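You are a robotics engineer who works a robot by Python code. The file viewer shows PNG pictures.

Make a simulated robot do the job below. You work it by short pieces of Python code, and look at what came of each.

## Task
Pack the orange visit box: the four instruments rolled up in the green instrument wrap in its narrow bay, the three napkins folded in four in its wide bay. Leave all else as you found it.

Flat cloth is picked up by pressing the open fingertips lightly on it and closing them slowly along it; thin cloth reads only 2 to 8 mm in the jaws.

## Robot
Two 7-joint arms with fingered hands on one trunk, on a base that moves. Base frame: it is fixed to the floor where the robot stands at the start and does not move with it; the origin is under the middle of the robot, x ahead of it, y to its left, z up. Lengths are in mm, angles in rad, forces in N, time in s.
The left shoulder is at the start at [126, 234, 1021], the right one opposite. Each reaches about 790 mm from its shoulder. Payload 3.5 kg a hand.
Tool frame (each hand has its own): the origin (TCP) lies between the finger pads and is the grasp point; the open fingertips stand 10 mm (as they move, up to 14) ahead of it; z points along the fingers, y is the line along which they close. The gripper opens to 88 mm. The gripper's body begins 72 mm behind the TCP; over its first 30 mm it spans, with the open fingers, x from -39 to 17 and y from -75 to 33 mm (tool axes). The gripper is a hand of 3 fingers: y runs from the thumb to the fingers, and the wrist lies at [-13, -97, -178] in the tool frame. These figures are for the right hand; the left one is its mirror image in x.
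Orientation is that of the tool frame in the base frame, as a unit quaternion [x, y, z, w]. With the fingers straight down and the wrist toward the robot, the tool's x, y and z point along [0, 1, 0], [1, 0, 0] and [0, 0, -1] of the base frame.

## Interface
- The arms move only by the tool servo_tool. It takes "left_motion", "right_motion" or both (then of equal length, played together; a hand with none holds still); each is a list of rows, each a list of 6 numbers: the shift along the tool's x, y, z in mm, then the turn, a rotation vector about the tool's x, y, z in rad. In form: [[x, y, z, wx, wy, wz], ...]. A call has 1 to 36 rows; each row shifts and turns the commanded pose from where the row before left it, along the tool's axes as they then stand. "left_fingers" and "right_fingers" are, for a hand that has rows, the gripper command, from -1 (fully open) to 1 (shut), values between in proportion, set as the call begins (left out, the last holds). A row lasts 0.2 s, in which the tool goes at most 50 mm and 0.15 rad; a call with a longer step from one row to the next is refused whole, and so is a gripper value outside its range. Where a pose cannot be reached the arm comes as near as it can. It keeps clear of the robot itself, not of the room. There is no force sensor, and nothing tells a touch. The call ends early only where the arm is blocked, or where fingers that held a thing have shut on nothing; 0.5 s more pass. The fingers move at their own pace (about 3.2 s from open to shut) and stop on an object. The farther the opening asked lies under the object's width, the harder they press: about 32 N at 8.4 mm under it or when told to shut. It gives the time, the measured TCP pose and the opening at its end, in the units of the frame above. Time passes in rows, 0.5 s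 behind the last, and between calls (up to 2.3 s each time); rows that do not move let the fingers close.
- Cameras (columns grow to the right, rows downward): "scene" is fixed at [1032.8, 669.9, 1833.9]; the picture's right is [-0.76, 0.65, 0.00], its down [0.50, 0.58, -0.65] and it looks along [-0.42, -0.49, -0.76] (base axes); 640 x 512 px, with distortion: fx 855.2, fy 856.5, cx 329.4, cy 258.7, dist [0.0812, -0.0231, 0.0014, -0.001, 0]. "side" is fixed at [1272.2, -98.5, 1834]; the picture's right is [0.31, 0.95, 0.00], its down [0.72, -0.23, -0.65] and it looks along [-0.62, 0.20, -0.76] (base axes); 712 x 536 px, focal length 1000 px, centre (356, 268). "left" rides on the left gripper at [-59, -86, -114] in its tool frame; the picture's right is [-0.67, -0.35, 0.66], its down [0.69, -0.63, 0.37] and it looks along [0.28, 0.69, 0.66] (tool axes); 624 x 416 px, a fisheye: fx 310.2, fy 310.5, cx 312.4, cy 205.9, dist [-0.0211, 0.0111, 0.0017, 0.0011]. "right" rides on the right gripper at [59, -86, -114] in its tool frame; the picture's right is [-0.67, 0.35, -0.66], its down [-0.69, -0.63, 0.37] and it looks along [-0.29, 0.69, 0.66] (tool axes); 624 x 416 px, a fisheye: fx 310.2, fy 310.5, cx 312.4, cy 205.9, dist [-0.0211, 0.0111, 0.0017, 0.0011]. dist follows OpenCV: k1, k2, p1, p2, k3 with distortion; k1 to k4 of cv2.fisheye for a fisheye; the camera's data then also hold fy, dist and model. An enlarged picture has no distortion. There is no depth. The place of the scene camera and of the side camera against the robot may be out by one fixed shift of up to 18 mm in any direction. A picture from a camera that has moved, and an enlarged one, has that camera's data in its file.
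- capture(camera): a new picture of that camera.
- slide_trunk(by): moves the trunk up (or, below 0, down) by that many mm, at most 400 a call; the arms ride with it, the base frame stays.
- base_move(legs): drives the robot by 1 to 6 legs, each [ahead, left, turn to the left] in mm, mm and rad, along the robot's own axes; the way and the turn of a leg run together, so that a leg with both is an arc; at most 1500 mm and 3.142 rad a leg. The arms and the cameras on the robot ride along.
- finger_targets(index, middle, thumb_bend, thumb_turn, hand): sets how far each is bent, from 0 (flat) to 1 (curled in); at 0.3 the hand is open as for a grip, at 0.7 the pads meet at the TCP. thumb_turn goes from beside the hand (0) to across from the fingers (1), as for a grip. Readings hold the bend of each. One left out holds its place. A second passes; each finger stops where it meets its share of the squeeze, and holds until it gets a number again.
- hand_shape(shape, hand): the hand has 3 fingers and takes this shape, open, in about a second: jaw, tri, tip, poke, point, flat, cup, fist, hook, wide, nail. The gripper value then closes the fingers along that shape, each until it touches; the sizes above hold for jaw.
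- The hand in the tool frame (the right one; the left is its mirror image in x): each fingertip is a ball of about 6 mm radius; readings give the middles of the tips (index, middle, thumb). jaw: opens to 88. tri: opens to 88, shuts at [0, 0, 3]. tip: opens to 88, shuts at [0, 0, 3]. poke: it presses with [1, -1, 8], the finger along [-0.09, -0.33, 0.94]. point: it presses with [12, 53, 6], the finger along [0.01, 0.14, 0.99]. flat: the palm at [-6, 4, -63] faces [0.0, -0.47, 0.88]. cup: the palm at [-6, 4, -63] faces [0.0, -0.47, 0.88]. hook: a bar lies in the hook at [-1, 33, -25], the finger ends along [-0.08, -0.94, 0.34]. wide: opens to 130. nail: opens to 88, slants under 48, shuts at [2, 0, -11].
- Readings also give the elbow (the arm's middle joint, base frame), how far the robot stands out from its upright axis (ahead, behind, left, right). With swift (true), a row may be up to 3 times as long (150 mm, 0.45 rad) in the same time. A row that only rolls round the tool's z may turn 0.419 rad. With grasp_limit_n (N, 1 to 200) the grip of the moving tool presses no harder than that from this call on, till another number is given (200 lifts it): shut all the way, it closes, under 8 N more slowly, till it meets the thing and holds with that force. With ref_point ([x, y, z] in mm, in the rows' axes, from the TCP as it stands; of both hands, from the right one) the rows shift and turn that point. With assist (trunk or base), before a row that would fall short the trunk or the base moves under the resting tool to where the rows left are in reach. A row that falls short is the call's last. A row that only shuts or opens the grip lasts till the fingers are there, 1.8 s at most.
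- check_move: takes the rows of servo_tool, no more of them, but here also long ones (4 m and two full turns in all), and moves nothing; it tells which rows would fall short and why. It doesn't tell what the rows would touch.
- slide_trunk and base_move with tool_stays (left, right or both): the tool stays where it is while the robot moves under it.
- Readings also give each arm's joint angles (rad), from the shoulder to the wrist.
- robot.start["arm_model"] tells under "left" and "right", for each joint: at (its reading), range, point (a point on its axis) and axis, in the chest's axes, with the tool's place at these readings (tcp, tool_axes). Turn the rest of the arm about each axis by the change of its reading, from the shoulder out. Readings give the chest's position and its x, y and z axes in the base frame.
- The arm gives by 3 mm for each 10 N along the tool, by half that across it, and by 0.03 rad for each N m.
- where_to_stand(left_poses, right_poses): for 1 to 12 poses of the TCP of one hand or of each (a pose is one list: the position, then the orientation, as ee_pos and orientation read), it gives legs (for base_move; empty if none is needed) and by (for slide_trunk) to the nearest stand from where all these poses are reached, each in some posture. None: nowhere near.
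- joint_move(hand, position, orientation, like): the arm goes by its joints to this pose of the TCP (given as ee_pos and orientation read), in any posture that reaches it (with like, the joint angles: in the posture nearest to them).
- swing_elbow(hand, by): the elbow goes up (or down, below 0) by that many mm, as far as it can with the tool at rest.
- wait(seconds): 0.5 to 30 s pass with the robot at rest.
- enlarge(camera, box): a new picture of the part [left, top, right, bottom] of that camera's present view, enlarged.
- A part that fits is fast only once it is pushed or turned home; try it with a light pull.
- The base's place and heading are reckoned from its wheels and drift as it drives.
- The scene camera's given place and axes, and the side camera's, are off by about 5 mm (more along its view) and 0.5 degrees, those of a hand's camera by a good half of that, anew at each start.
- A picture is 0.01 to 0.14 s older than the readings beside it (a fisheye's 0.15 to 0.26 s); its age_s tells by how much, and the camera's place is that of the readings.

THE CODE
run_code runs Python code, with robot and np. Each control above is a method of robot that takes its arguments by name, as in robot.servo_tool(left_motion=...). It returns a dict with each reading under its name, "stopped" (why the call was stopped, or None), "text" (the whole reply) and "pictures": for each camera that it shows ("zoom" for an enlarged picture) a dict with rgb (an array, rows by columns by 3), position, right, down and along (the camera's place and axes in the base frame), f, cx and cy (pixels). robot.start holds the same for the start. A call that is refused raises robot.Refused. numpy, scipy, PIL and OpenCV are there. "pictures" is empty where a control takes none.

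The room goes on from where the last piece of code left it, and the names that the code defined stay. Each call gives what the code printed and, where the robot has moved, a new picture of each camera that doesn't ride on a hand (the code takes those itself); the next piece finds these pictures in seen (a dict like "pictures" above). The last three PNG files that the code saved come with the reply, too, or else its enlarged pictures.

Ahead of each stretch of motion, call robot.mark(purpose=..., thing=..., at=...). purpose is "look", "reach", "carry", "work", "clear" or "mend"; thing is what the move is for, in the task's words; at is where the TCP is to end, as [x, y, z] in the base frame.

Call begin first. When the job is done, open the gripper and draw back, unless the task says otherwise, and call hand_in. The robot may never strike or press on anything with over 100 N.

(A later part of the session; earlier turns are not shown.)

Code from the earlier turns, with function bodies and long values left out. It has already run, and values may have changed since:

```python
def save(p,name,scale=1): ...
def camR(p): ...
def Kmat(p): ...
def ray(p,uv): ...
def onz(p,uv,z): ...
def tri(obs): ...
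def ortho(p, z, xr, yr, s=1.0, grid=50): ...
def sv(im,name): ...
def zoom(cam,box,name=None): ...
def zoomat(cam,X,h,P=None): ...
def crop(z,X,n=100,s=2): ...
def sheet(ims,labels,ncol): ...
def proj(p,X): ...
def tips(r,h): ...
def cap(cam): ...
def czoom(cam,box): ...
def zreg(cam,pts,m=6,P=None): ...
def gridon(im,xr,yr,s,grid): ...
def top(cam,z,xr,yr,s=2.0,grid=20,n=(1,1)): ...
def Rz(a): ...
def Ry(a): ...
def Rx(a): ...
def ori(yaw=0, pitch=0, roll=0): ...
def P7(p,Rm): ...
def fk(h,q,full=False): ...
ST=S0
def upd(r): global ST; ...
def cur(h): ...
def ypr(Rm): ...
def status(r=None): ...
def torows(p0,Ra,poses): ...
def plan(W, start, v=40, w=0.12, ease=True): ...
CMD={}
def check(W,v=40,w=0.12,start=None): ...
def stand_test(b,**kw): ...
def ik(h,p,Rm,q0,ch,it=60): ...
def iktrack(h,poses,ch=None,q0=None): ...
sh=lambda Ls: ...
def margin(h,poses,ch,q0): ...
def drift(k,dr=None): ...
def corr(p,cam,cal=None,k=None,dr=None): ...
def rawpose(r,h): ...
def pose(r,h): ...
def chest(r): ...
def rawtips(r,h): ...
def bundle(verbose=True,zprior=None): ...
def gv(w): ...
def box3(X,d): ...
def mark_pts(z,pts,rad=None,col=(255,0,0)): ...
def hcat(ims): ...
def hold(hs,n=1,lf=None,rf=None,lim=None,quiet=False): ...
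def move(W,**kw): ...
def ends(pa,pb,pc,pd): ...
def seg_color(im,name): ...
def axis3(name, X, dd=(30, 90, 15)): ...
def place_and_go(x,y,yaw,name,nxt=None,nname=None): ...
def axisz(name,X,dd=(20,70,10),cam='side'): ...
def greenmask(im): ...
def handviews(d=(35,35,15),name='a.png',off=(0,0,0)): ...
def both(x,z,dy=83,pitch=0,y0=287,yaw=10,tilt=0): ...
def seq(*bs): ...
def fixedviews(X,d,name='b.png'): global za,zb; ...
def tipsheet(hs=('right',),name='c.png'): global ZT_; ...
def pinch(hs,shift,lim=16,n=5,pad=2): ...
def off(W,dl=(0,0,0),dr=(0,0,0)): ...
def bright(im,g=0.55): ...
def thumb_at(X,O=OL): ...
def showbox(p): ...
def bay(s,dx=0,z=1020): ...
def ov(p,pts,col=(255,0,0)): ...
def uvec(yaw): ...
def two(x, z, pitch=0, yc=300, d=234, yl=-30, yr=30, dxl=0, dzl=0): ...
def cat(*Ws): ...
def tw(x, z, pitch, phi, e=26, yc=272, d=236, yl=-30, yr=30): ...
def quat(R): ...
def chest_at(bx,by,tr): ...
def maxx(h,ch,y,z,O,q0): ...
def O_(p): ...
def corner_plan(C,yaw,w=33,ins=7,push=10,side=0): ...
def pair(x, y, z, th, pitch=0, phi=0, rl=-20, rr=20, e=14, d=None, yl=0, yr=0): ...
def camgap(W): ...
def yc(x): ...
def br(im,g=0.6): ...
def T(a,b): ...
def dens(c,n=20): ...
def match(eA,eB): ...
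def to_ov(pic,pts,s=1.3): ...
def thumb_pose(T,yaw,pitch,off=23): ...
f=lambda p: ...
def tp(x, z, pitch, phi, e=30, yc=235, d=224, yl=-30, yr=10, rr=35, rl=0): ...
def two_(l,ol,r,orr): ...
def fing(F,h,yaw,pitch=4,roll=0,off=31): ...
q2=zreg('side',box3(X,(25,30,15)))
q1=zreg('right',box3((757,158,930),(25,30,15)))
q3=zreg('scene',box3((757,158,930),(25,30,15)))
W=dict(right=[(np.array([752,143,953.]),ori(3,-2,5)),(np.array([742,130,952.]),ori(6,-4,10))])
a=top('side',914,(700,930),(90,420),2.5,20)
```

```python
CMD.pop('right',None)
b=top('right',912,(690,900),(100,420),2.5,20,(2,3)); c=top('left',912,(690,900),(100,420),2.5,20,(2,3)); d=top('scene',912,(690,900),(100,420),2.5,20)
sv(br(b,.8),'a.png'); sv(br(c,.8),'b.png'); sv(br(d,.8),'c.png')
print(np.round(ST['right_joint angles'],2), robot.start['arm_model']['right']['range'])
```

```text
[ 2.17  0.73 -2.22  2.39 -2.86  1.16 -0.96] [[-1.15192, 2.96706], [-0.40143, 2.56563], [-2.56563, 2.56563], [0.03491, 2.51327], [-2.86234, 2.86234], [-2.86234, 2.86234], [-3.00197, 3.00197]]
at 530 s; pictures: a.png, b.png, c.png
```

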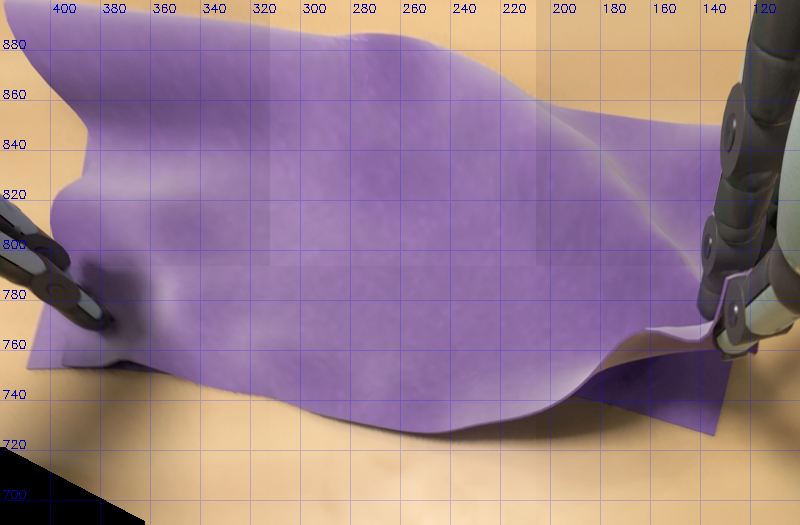

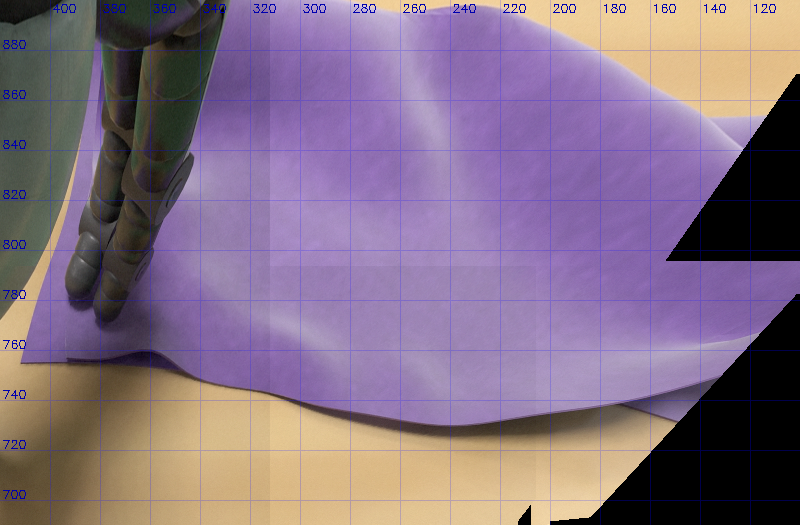

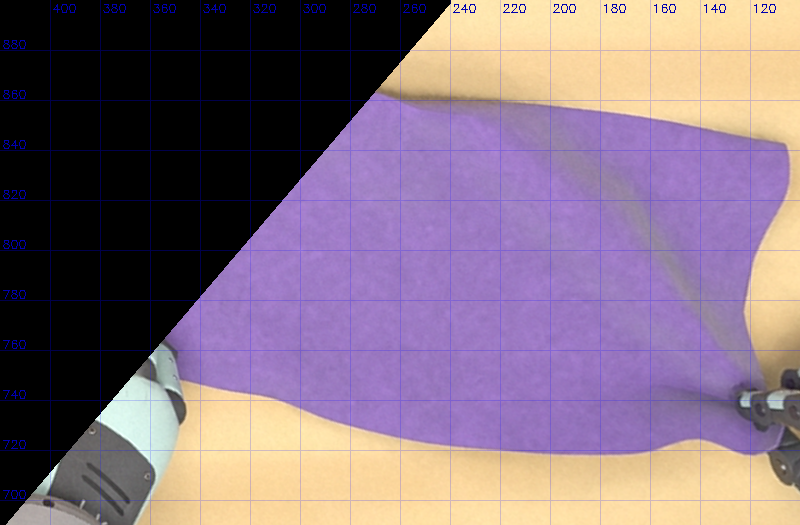

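```python
W1=dict(right=[(np.array([770,136,962.]),ori(3,0,5)),(np.array([790,133,955.]),ori(2,0,4))])
W2=dict(right=[(np.array([772,129,938.]),ori(2,1,3)),(np.array([755,128,926.]),ori(2,2,2))])
move(W1,chk=True); move(cat(W1,W2),chk=True)
for p,_ in cat(W1,W2)['right']: print(np.linalg.norm(p-[0,0,4]-np.array([772,378,912])).round(1))
```

```text
2 rows; every row is in reach
right fingertips at the last pose, as now bent (base frame): [[789.0, 140.0, 952.0], [787.0, 124.0, 952.0], [779.0, 134.0, 952.0]]
4 rows; every row is in reach
right fingertips at the last pose, as now bent (base frame): [[754.0, 134.0, 922.0], [752.0, 119.0, 923.0], [744.0, 129.0, 923.0]]
246.3
248.7
250.0
250.8
at 530 s; pictures: scene, side
```

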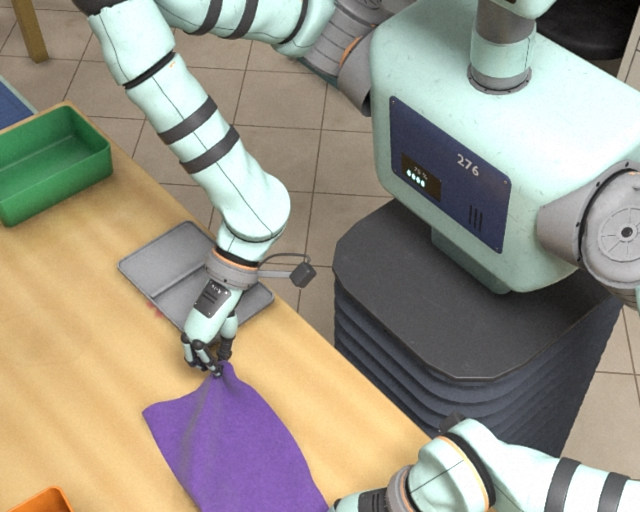

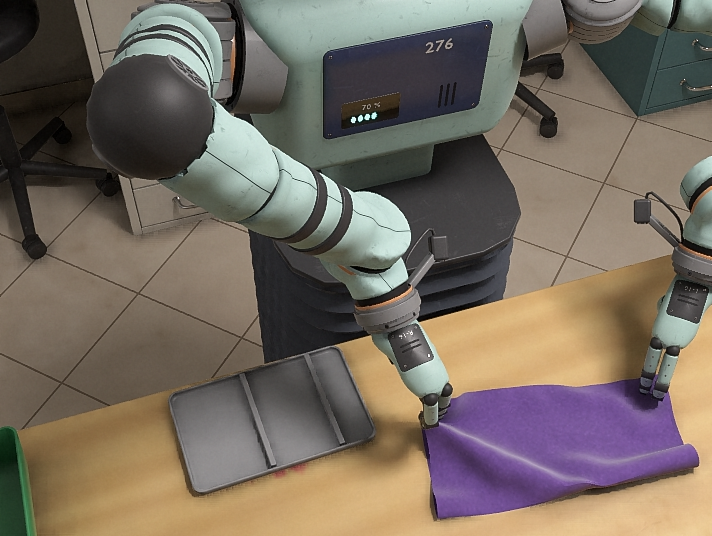

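```python
robot.mark(purpose="mend", thing="purple napkin (even up the layers)", at=[790,133,955])
move(W1,v=12)
fixedviews((800,255,925),(80,150,20))
sv(hcat([cap('left')['rgb'],cap('right')['rgb']]),'h.png')
a=top('side',914,(700,930),(90,420),2.5,20); sv(br(a,.8),'t.png')
```

```text
right 5 rows -> [790.3, 132.7, 955.7] [2.2, -0.1, 4.2] err [0.3, -0.3, 0.7] w 0.0 bend [0.69, 0.71, 0.7, 1.0] elb [670.0, -79.0, 1355.0]
["right joints allow a turn about the tool's z of: [5.411, -3.665]"]
at 532 s; pictures: scene, side, b.png, h.png, t.png
```

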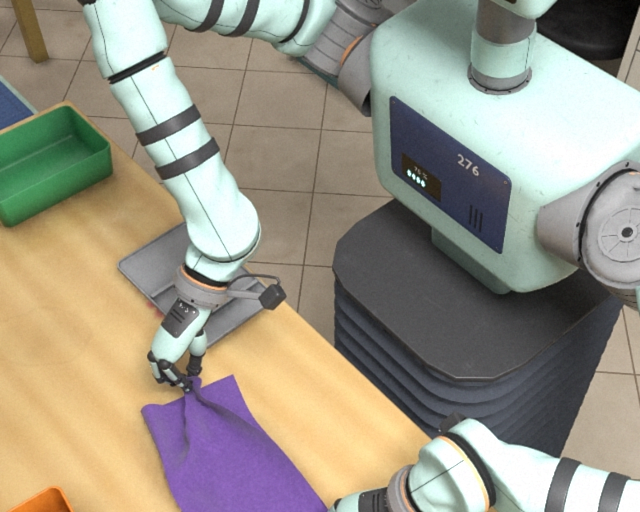

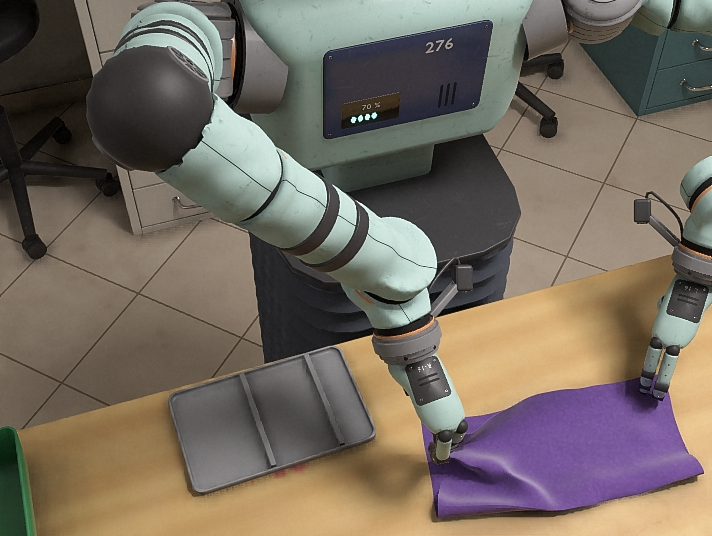

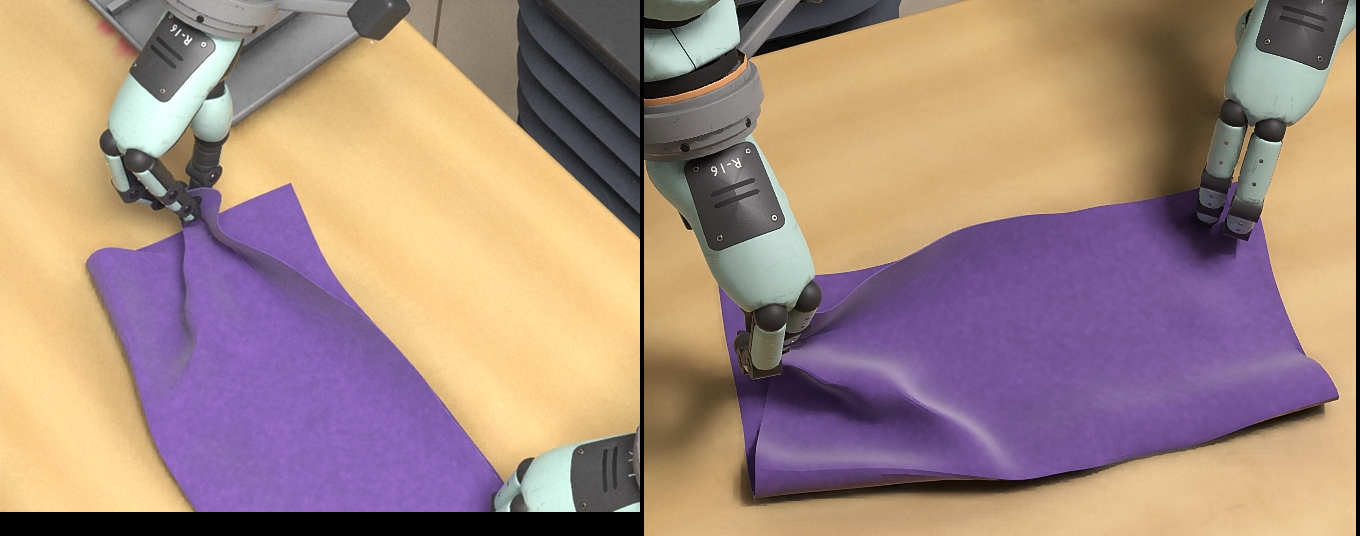

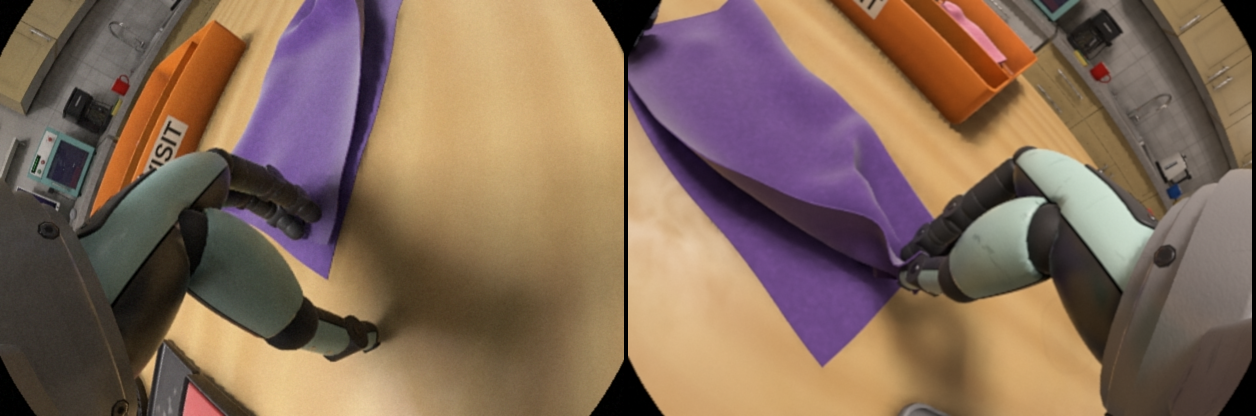

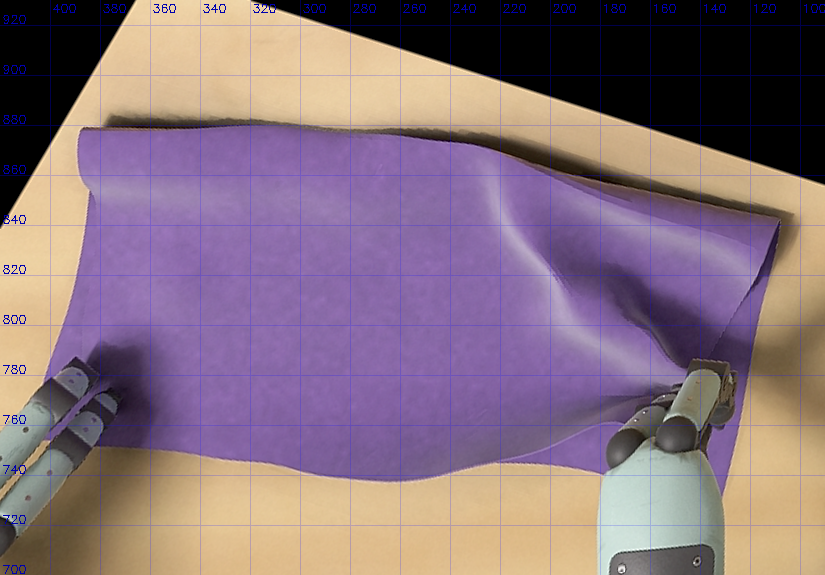

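```python
robot.mark(purpose="work", thing="purple napkin (first fold)", at=[757,129,926])
W2=dict(right=[(np.array([774,130,939.]),ori(2,0,3)),(np.array([758,129,926.]),ori(2,0,2))])
move(W2,v=10,usecmd=True)
robot.mark(purpose="clear", thing="purple napkin", at=[760,130,955])
hold(['right'],1,rf=gv(26),lim=20)
fixedviews((800,255,925),(80,150,20))
a=top('side',914,(700,930),(90,420),2.5,20); sv(br(a,.8),'t.png')
sv(br(zreg('right',box3((750,135,925),(35,35,15)))['rgb'],.8),'a.png')
```

```text
right 6 rows -> [757.5, 129.2, 926.8] [1.7, -0.2, 1.9] err [-0.5, 0.2, 0.8] w 0.0 bend [0.7, 0.71, 0.7, 1.0] elb [682.0, -57.0, 1339.0]
["right joints allow a turn about the tool's z of: [5.061, -0.175]"]
right grip [757.7, 129.2, 926.6] w 26.5 bend [0.58, 0.58, 0.58, 1.0] tips [[5.5, 18.7, 2.9], [-9.6, 18.7, 3.1], [-0.3, -19.6, 1.8]] t 535.2 None
at 535 s; pictures: scene, side, b.png, t.png, a.png
```

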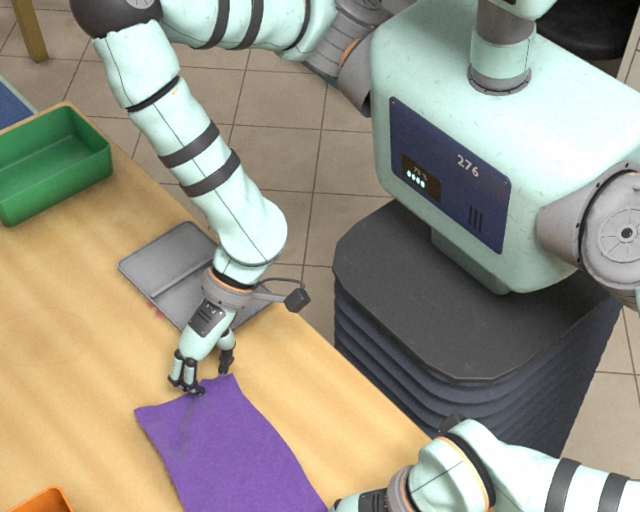

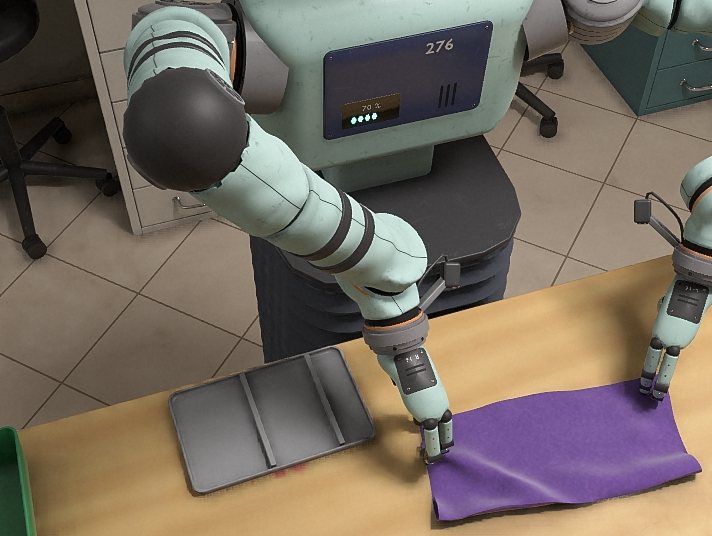

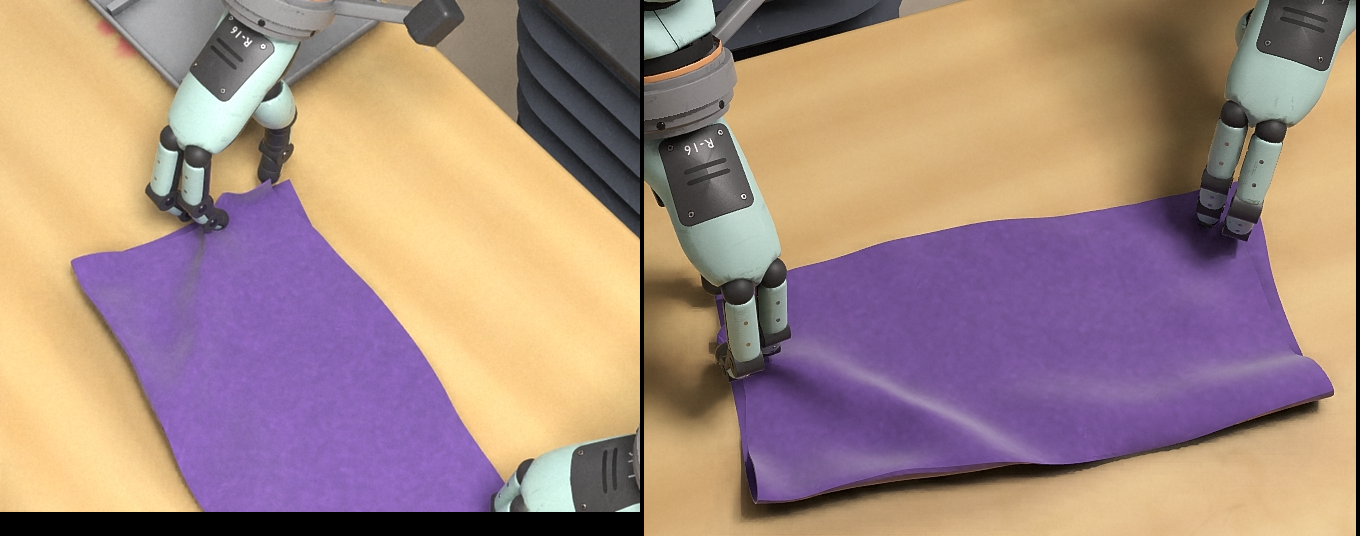

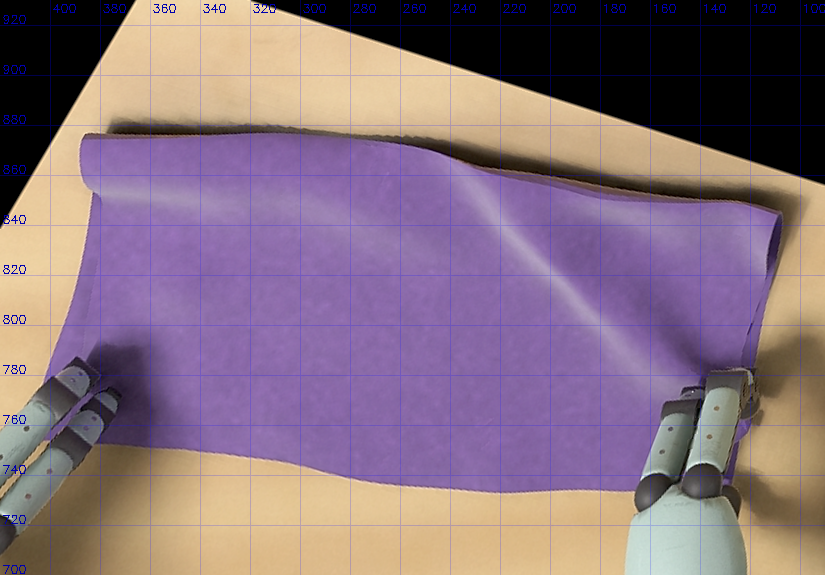

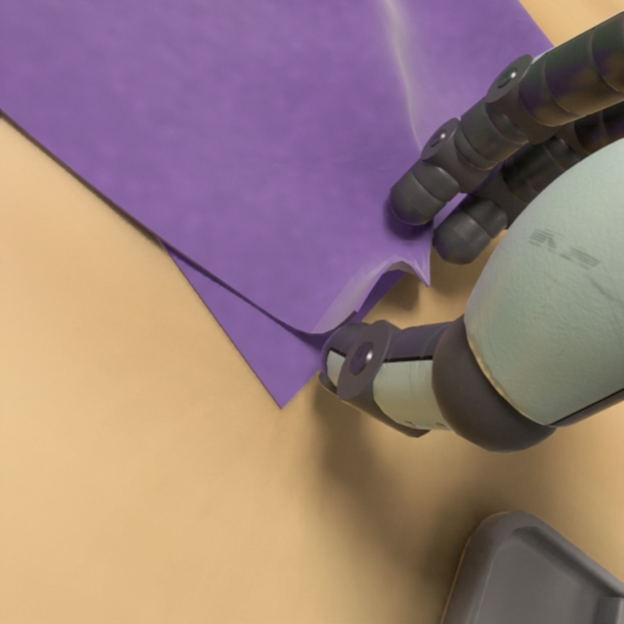

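```python
PL=np.array([841,251,919.2]); OL=ori(-97,-0.8)
W0=two_((748,404,942),ori(-41,3),(756,128,950),ori(2,0,2))
W=cat(W0,two_((790,350,968),ori(-62,1),(765,150,985),ori(-15,0,10)),
      two_((832,275,962),ori(-88,-0.5),(742,205,995),ori(-55,0,22)),
      two_(PL+[0,0,20],OL,(732,222,992),ori(-80,0,28)),
      two_(PL,OL,(730,225,990),ori(-85,0,30)))
print(camgap(W)); move(W,chk=True,usecmd=True)
for h in W: iktrack(h,W[h])
```

```text
[(233, 367), (189, 321), (113, 258), (110, 250), (120, 250)]
16 rows; every row is in reach
left fingertips at the last pose, as now bent (base frame): [[828.0, 215.0, 916.0], [842.0, 214.0, 916.0], [842.0, 290.0, 916.0]]
right fingertips at the last pose, as now bent (base frame): [[734.0, 207.0, 990.0], [722.0, 206.0, 983.0], [726.0, 246.0, 989.0]]
left [748.0, 404.0, 942.0] [-41.0, 3.0, 0.0] [1.06, 1.44, -1.15, 2.33, 1.36, -0.98, 0.84] err 0.0 elb [550.0, 713.0, 1189.0]
left [790.0, 350.0, 968.0] [-62.0, 1.0, -0.0] [1.2, 1.25, -1.15, 2.09, 1.74, -0.98, 0.29] err 0.0 elb [603.0, 679.0, 1179.0]
left [832.0, 275.0, 962.0] [-88.0, -0.5, 0.0] [1.2, 0.86, -1.01, 1.68, 2.07, -1.27, -0.25] err 0.0 elb [665.0, 600.0, 1125.0]
left [841.0, 251.0, 939.0] [-97.0, -0.8, 0.0] [1.13, 0.67, -0.88, 1.51, 2.08, -1.48, -0.38] err 0.0 elb [674.0, 559.0, 1083.0]
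left [841.0, 251.0, 919.0] [-97.0, -0.8, 0.0] [1.05, 0.61, -0.8, 1.49, 2.02, -1.54, -0.38] err 0.0 elb [666.0, 551.0, 1058.0]
right [756.0, 128.0, 950.0] [2.0, 0.0, 2.0] [2.03, 0.79, -2.05, 2.32, -2.7, 1.29, -1.28] err 0.1 elb [684.0, -108.0, 1318.0]
right [765.0, 150.0, 985.0] [-15.0, 0.0, 10.0] [2.15, 0.74, -2.02, 2.29, -2.54, 1.34, -1.01] err 0.0 elb [676.0, -82.0, 1348.0]
right [742.0, 205.0, 995.0] [-55.0, 0.0, 22.0] [2.3, 0.34, -1.94, 2.11, -2.19, 1.61, -0.36] err 0.0 elb [663.0, 45.0, 1363.0]
right [732.0, 222.0, 992.0] [-80.0, -0.0, 28.0] [2.3, 0.16, -1.9, 1.88, -1.99, 1.8, -0.14] err 0.0 elb [654.0, 98.0, 1344.0]
right [730.0, 225.0, 990.0] [-85.0, 0.0, 30.0] [2.3, 0.11, -1.91, 1.83, -1.96, 1.83, -0.09] err 0.0 elb [651.0, 109.0, 1338.0]
at 535 s; pictures: scene, side
```

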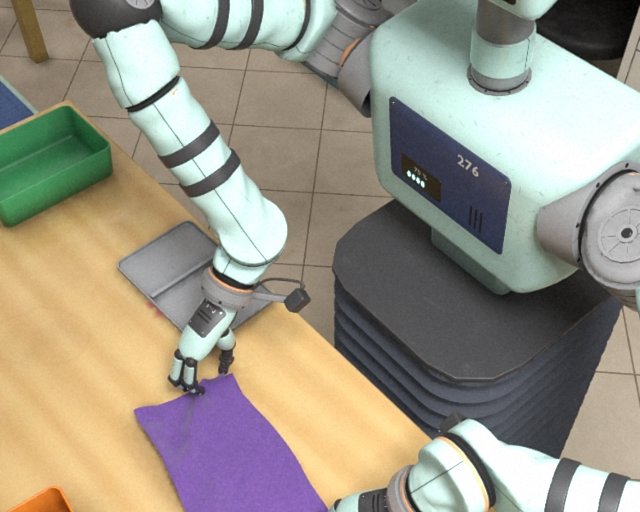

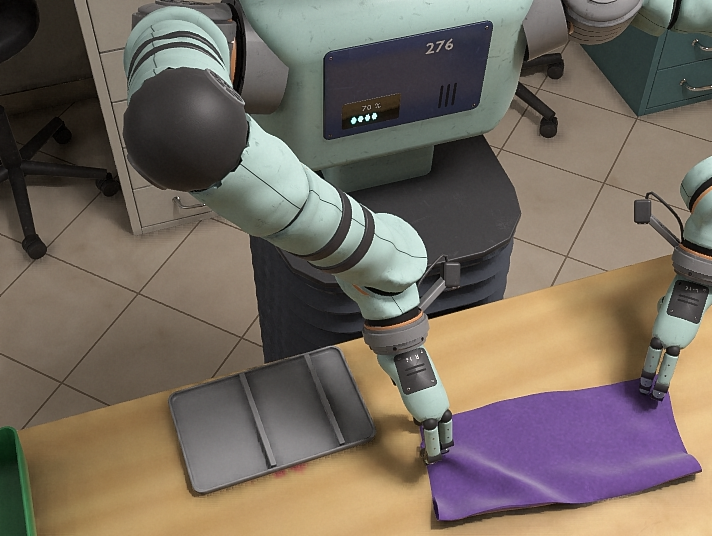

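```python
robot.mark(purpose="reach", thing="purple napkin (second fold)", at=PL.round().tolist())
move({h:W[h][:2] for h in W},v=25,usecmd=True)
b=top('right',913,(700,900),(100,420),2.5,20,(2,3)); c=top('left',913,(700,900),(100,420),2.5,20,(2,3)); d=top('side',913,(700,900),(100,420),2.5,20)
sv(br(b,.8),'a.png'); sv(br(c,.8),'b.png'); sv(br(d,.8),'c.png')
```

```text
left 6 rows -> [789.9, 349.9, 967.6] [-62.3, 0.8, 0.2] err [-0.1, -0.1, -0.4] w 62.6 bend [0.41, 0.41, 0.42, 0.99] elb [600.0, 682.0, 1187.0]
right 6 rows -> [764.4, 150.1, 985.6] [-15.3, -0.1, 10.2] err [-0.6, 0.1, 0.6] w 26.9 bend [0.58, 0.58, 0.58, 1.0] elb [664.0, -62.0, 1370.0]
["left joints allow a turn about the tool's z of: [1.745, -1.745]", "right joints allow a turn about the tool's z of: [4.538, -4.014]"]
at 537 s; pictures: scene, side, a.png, b.png, c.png
```

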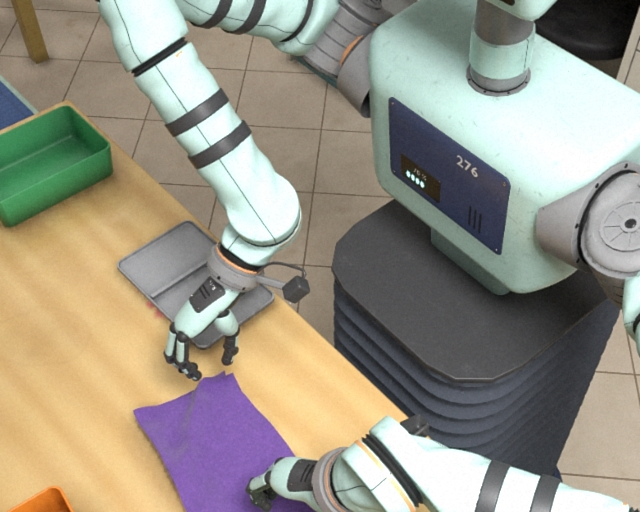

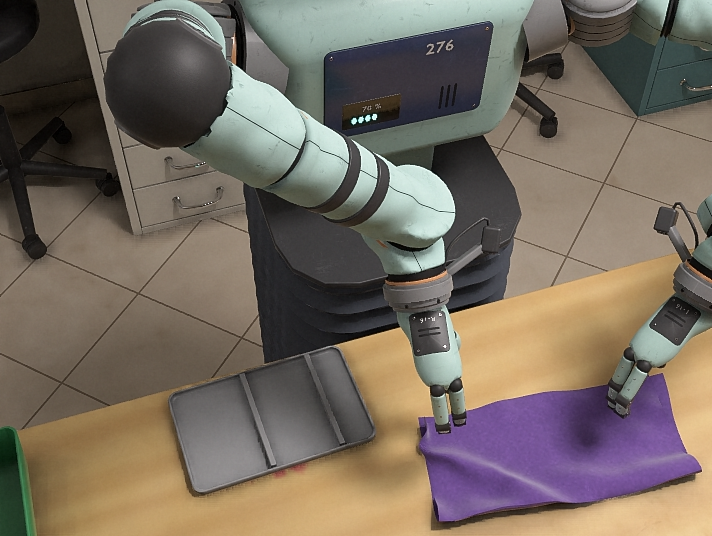

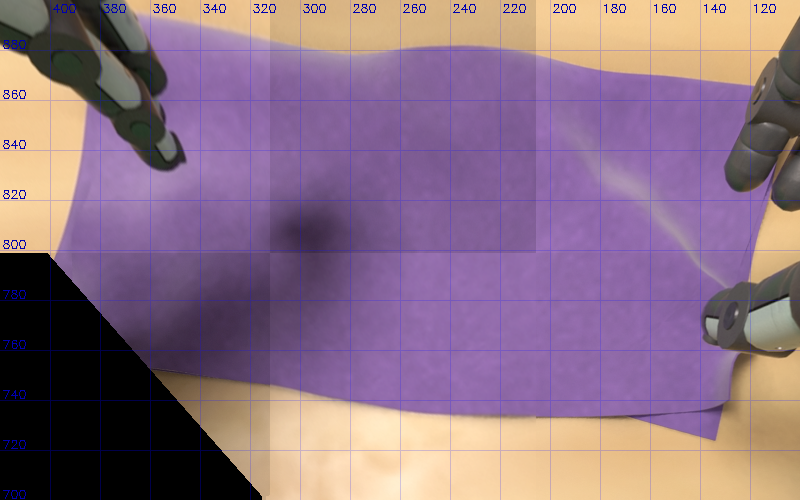

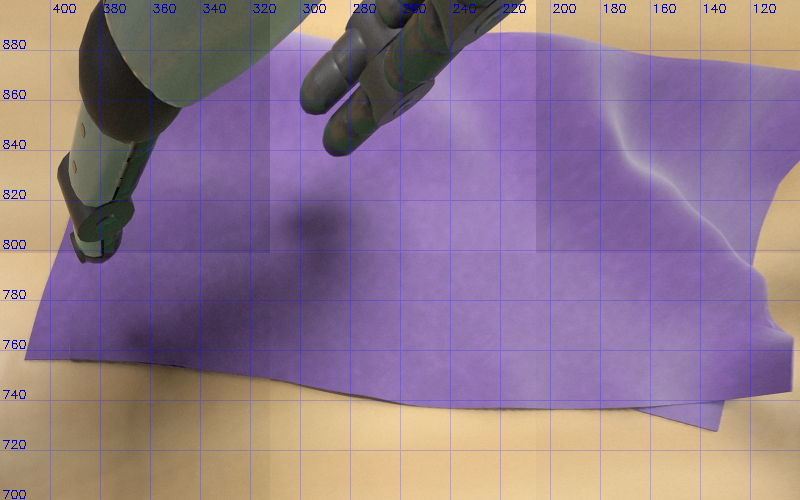

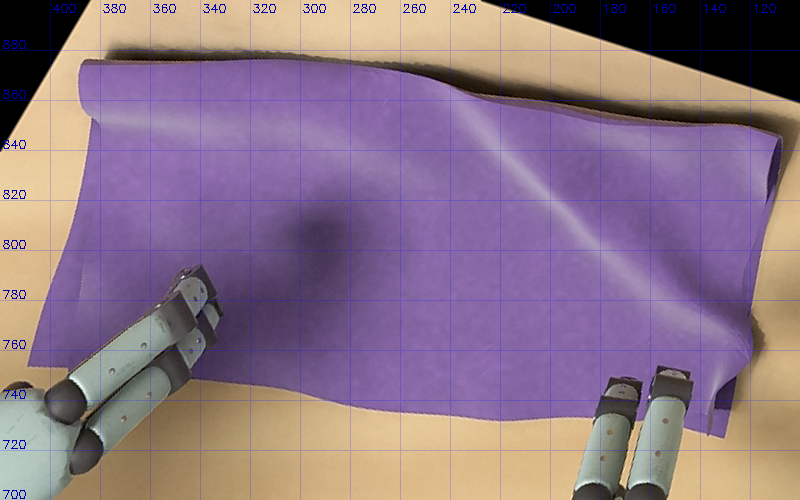

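```python
move({h:W[h][2:] for h in W},v=30,usecmd=True,rf=gv(55),lim=20)
robot.mark(purpose="work", thing="purple napkin (second fold)", at=PL.round().tolist())
hold(['left'],1,lf=gv(40),lim=10)
handviews((60,60,15))
fixedviews((810,250,915),(90,110,20))
```

```text
left 12 rows -> [840.4, 251.1, 921.0] [-97.2, -1.0, 0.2] err [-0.6, 0.1, 1.8] w 62.6 bend [0.41, 0.41, 0.42, 0.99] elb [679.0, 573.0, 1123.0]
right 12 rows -> [730.0, 224.7, 990.5] [-85.2, 0.3, 30.1] err [-0.0, -0.3, 0.5] w 53.7 bend [0.45, 0.45, 0.46, 1.0] elb [665.0, 96.0, 1322.0]
["left joints allow a turn about the tool's z of: [1.571, -1.047]", "right joints allow a turn about the tool's z of: [3.316, 0.0]"]
left grip [840.3, 251.3, 920.6] w 30.9 bend [0.58, 0.55, 0.59, 1.0] tips [[-5.4, 19.1, 3.9], [9.6, 22.6, 2.4], [-0.6, -15.0, 1.4]] t 541.1 None
at 541 s; pictures: scene, side, a.png, b.png
```

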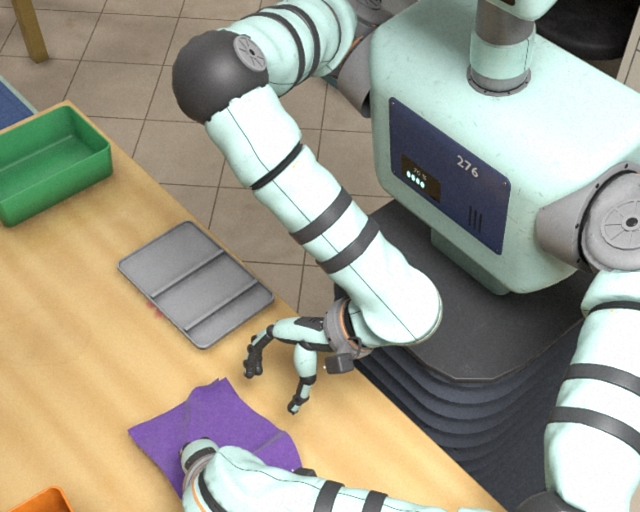

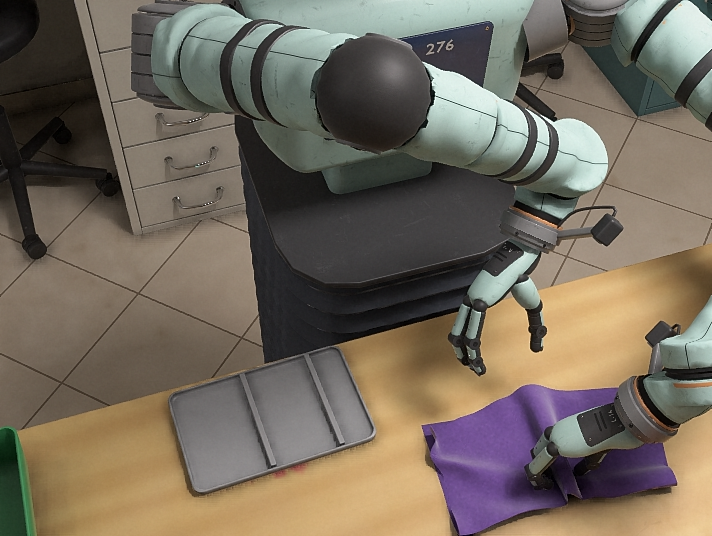

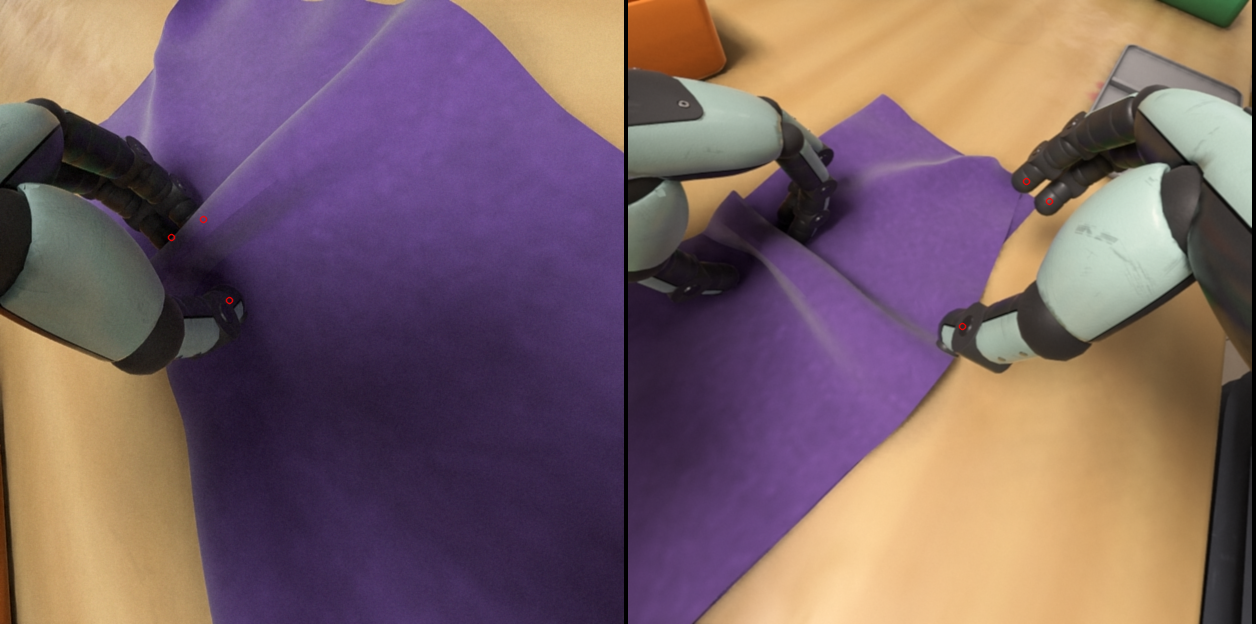

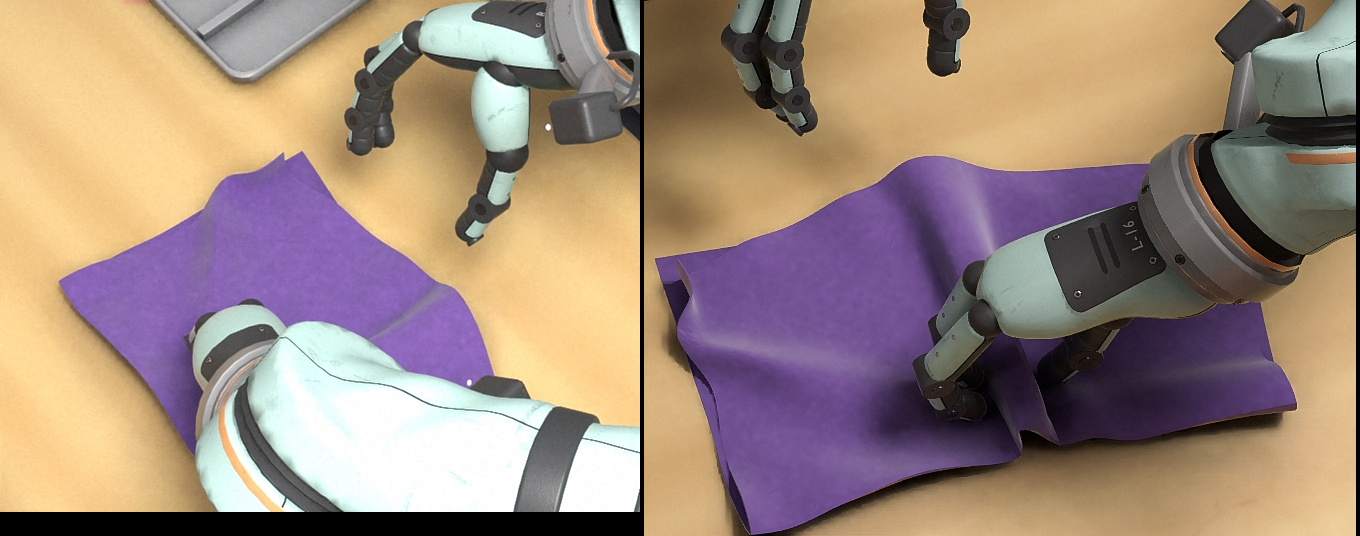

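```python
p,A=CMD['left']
move(dict(left=[(p+[0,0,0.8],A)]),usecmd=True,pad=7,lf=1,lim=10)
print(np.array(ST['left_fingertips']))
handviews((50,50,15))
fixedviews((810,250,915),(90,110,20))
```

```text
left 8 rows -> [840.4, 251.5, 920.5] [-97.1, -0.9, 0.1] err [-0.6, 0.5, 0.5] w 11.2 bend [0.69, 0.67, 0.65, 1.0] elb [679.0, 573.0, 1123.0]
["left joints allow a turn about the tool's z of: [1.571, -1.047]"]
[[-5.2  9.4  3.1]
 [ 9.  11.7  1.8]
 [-1.4 -5.   0.1]]
at 543 s; pictures: scene, side, a.png, b.png
```

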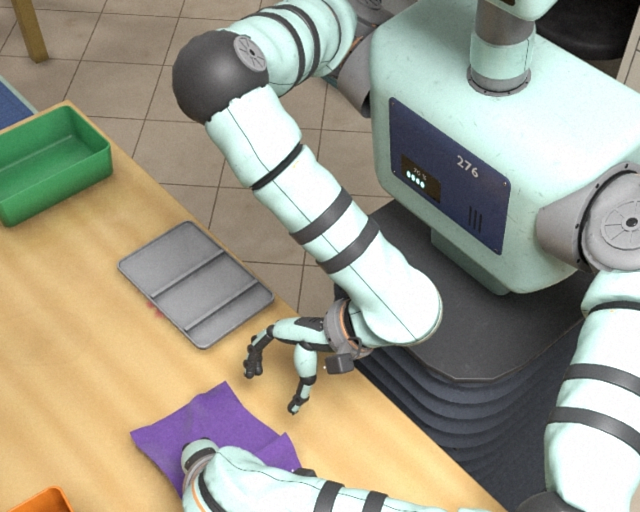

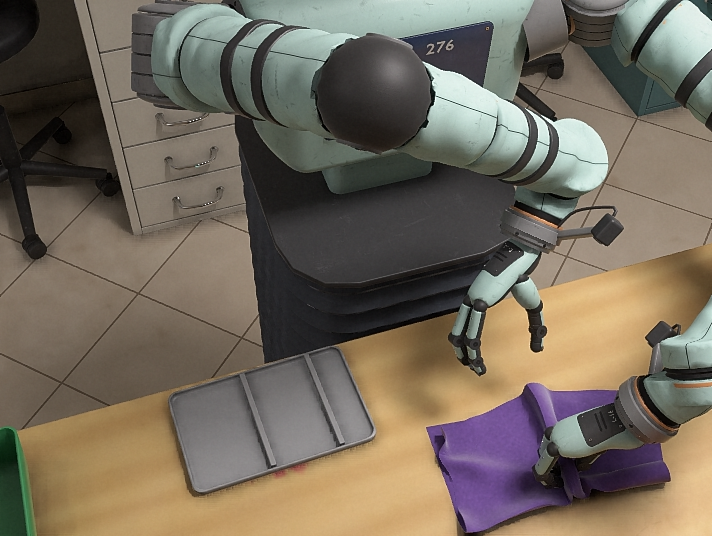

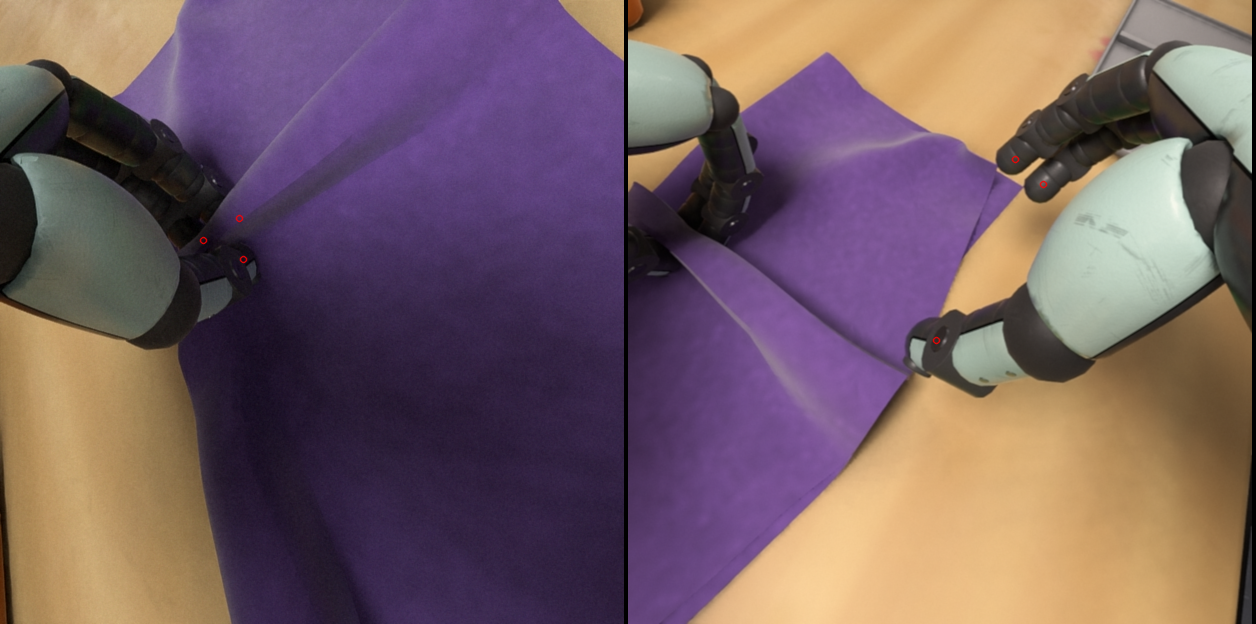

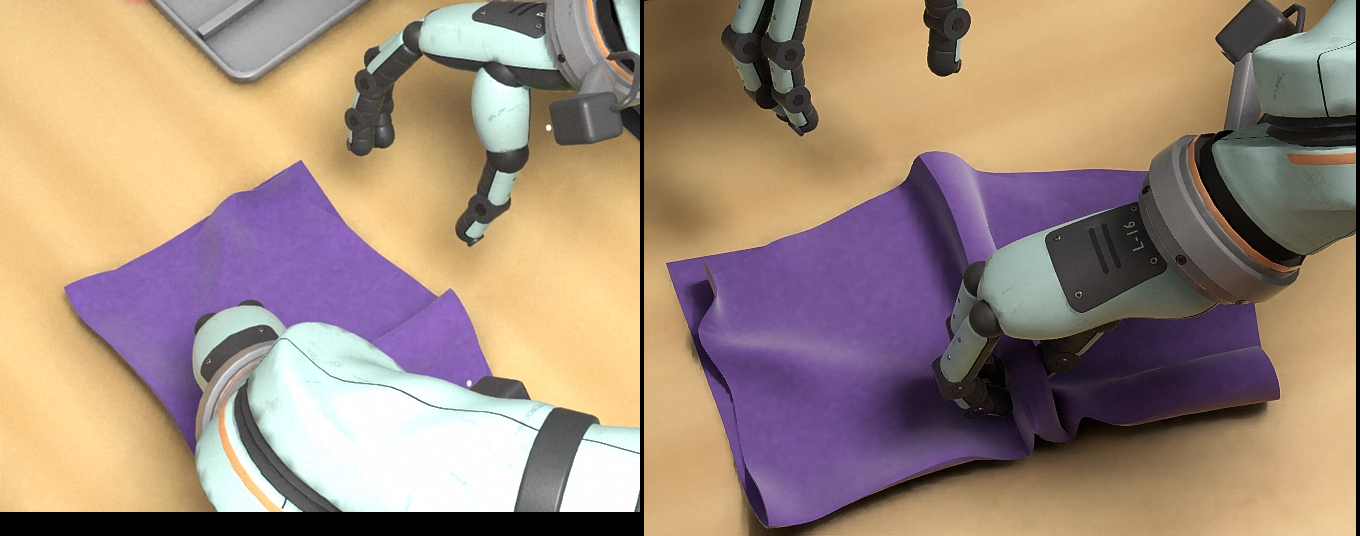

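```python
W=dict(left=[(np.array([846,249,934.]),ori(-97,-0.5,-2)),(np.array([877,240,965.]),ori(-98,0,-12))])
robot.mark(purpose="work", thing="purple napkin (second fold)", at=[877,240,965])
move(W,usecmd=True,v=16,pad=1)
handviews((80,80,40),off=(0,0,-20))
X=(775,255,945)
zr=zreg('right',box3(X,(35,45,30))); zl=zreg('left',box3(X,(35,45,30)))
fixedviews(X,(35,45,30))
sv(hcat([br(zl['rgb'],.8),br(zr['rgb'],.8)]),'c.png')
```

```text
left 6 rows -> [877.0, 239.6, 965.0] [-98.0, -0.0, -11.7] err [-0.0, -0.4, 0.0] w 8.8 bend [0.7, 0.68, 0.67, 1.0] elb [707.0, 509.0, 1151.0]
["left joints allow a turn about the tool's z of: [0.524, -3.142]"]
at 545 s; pictures: scene, side, a.png, b.png, c.png
```

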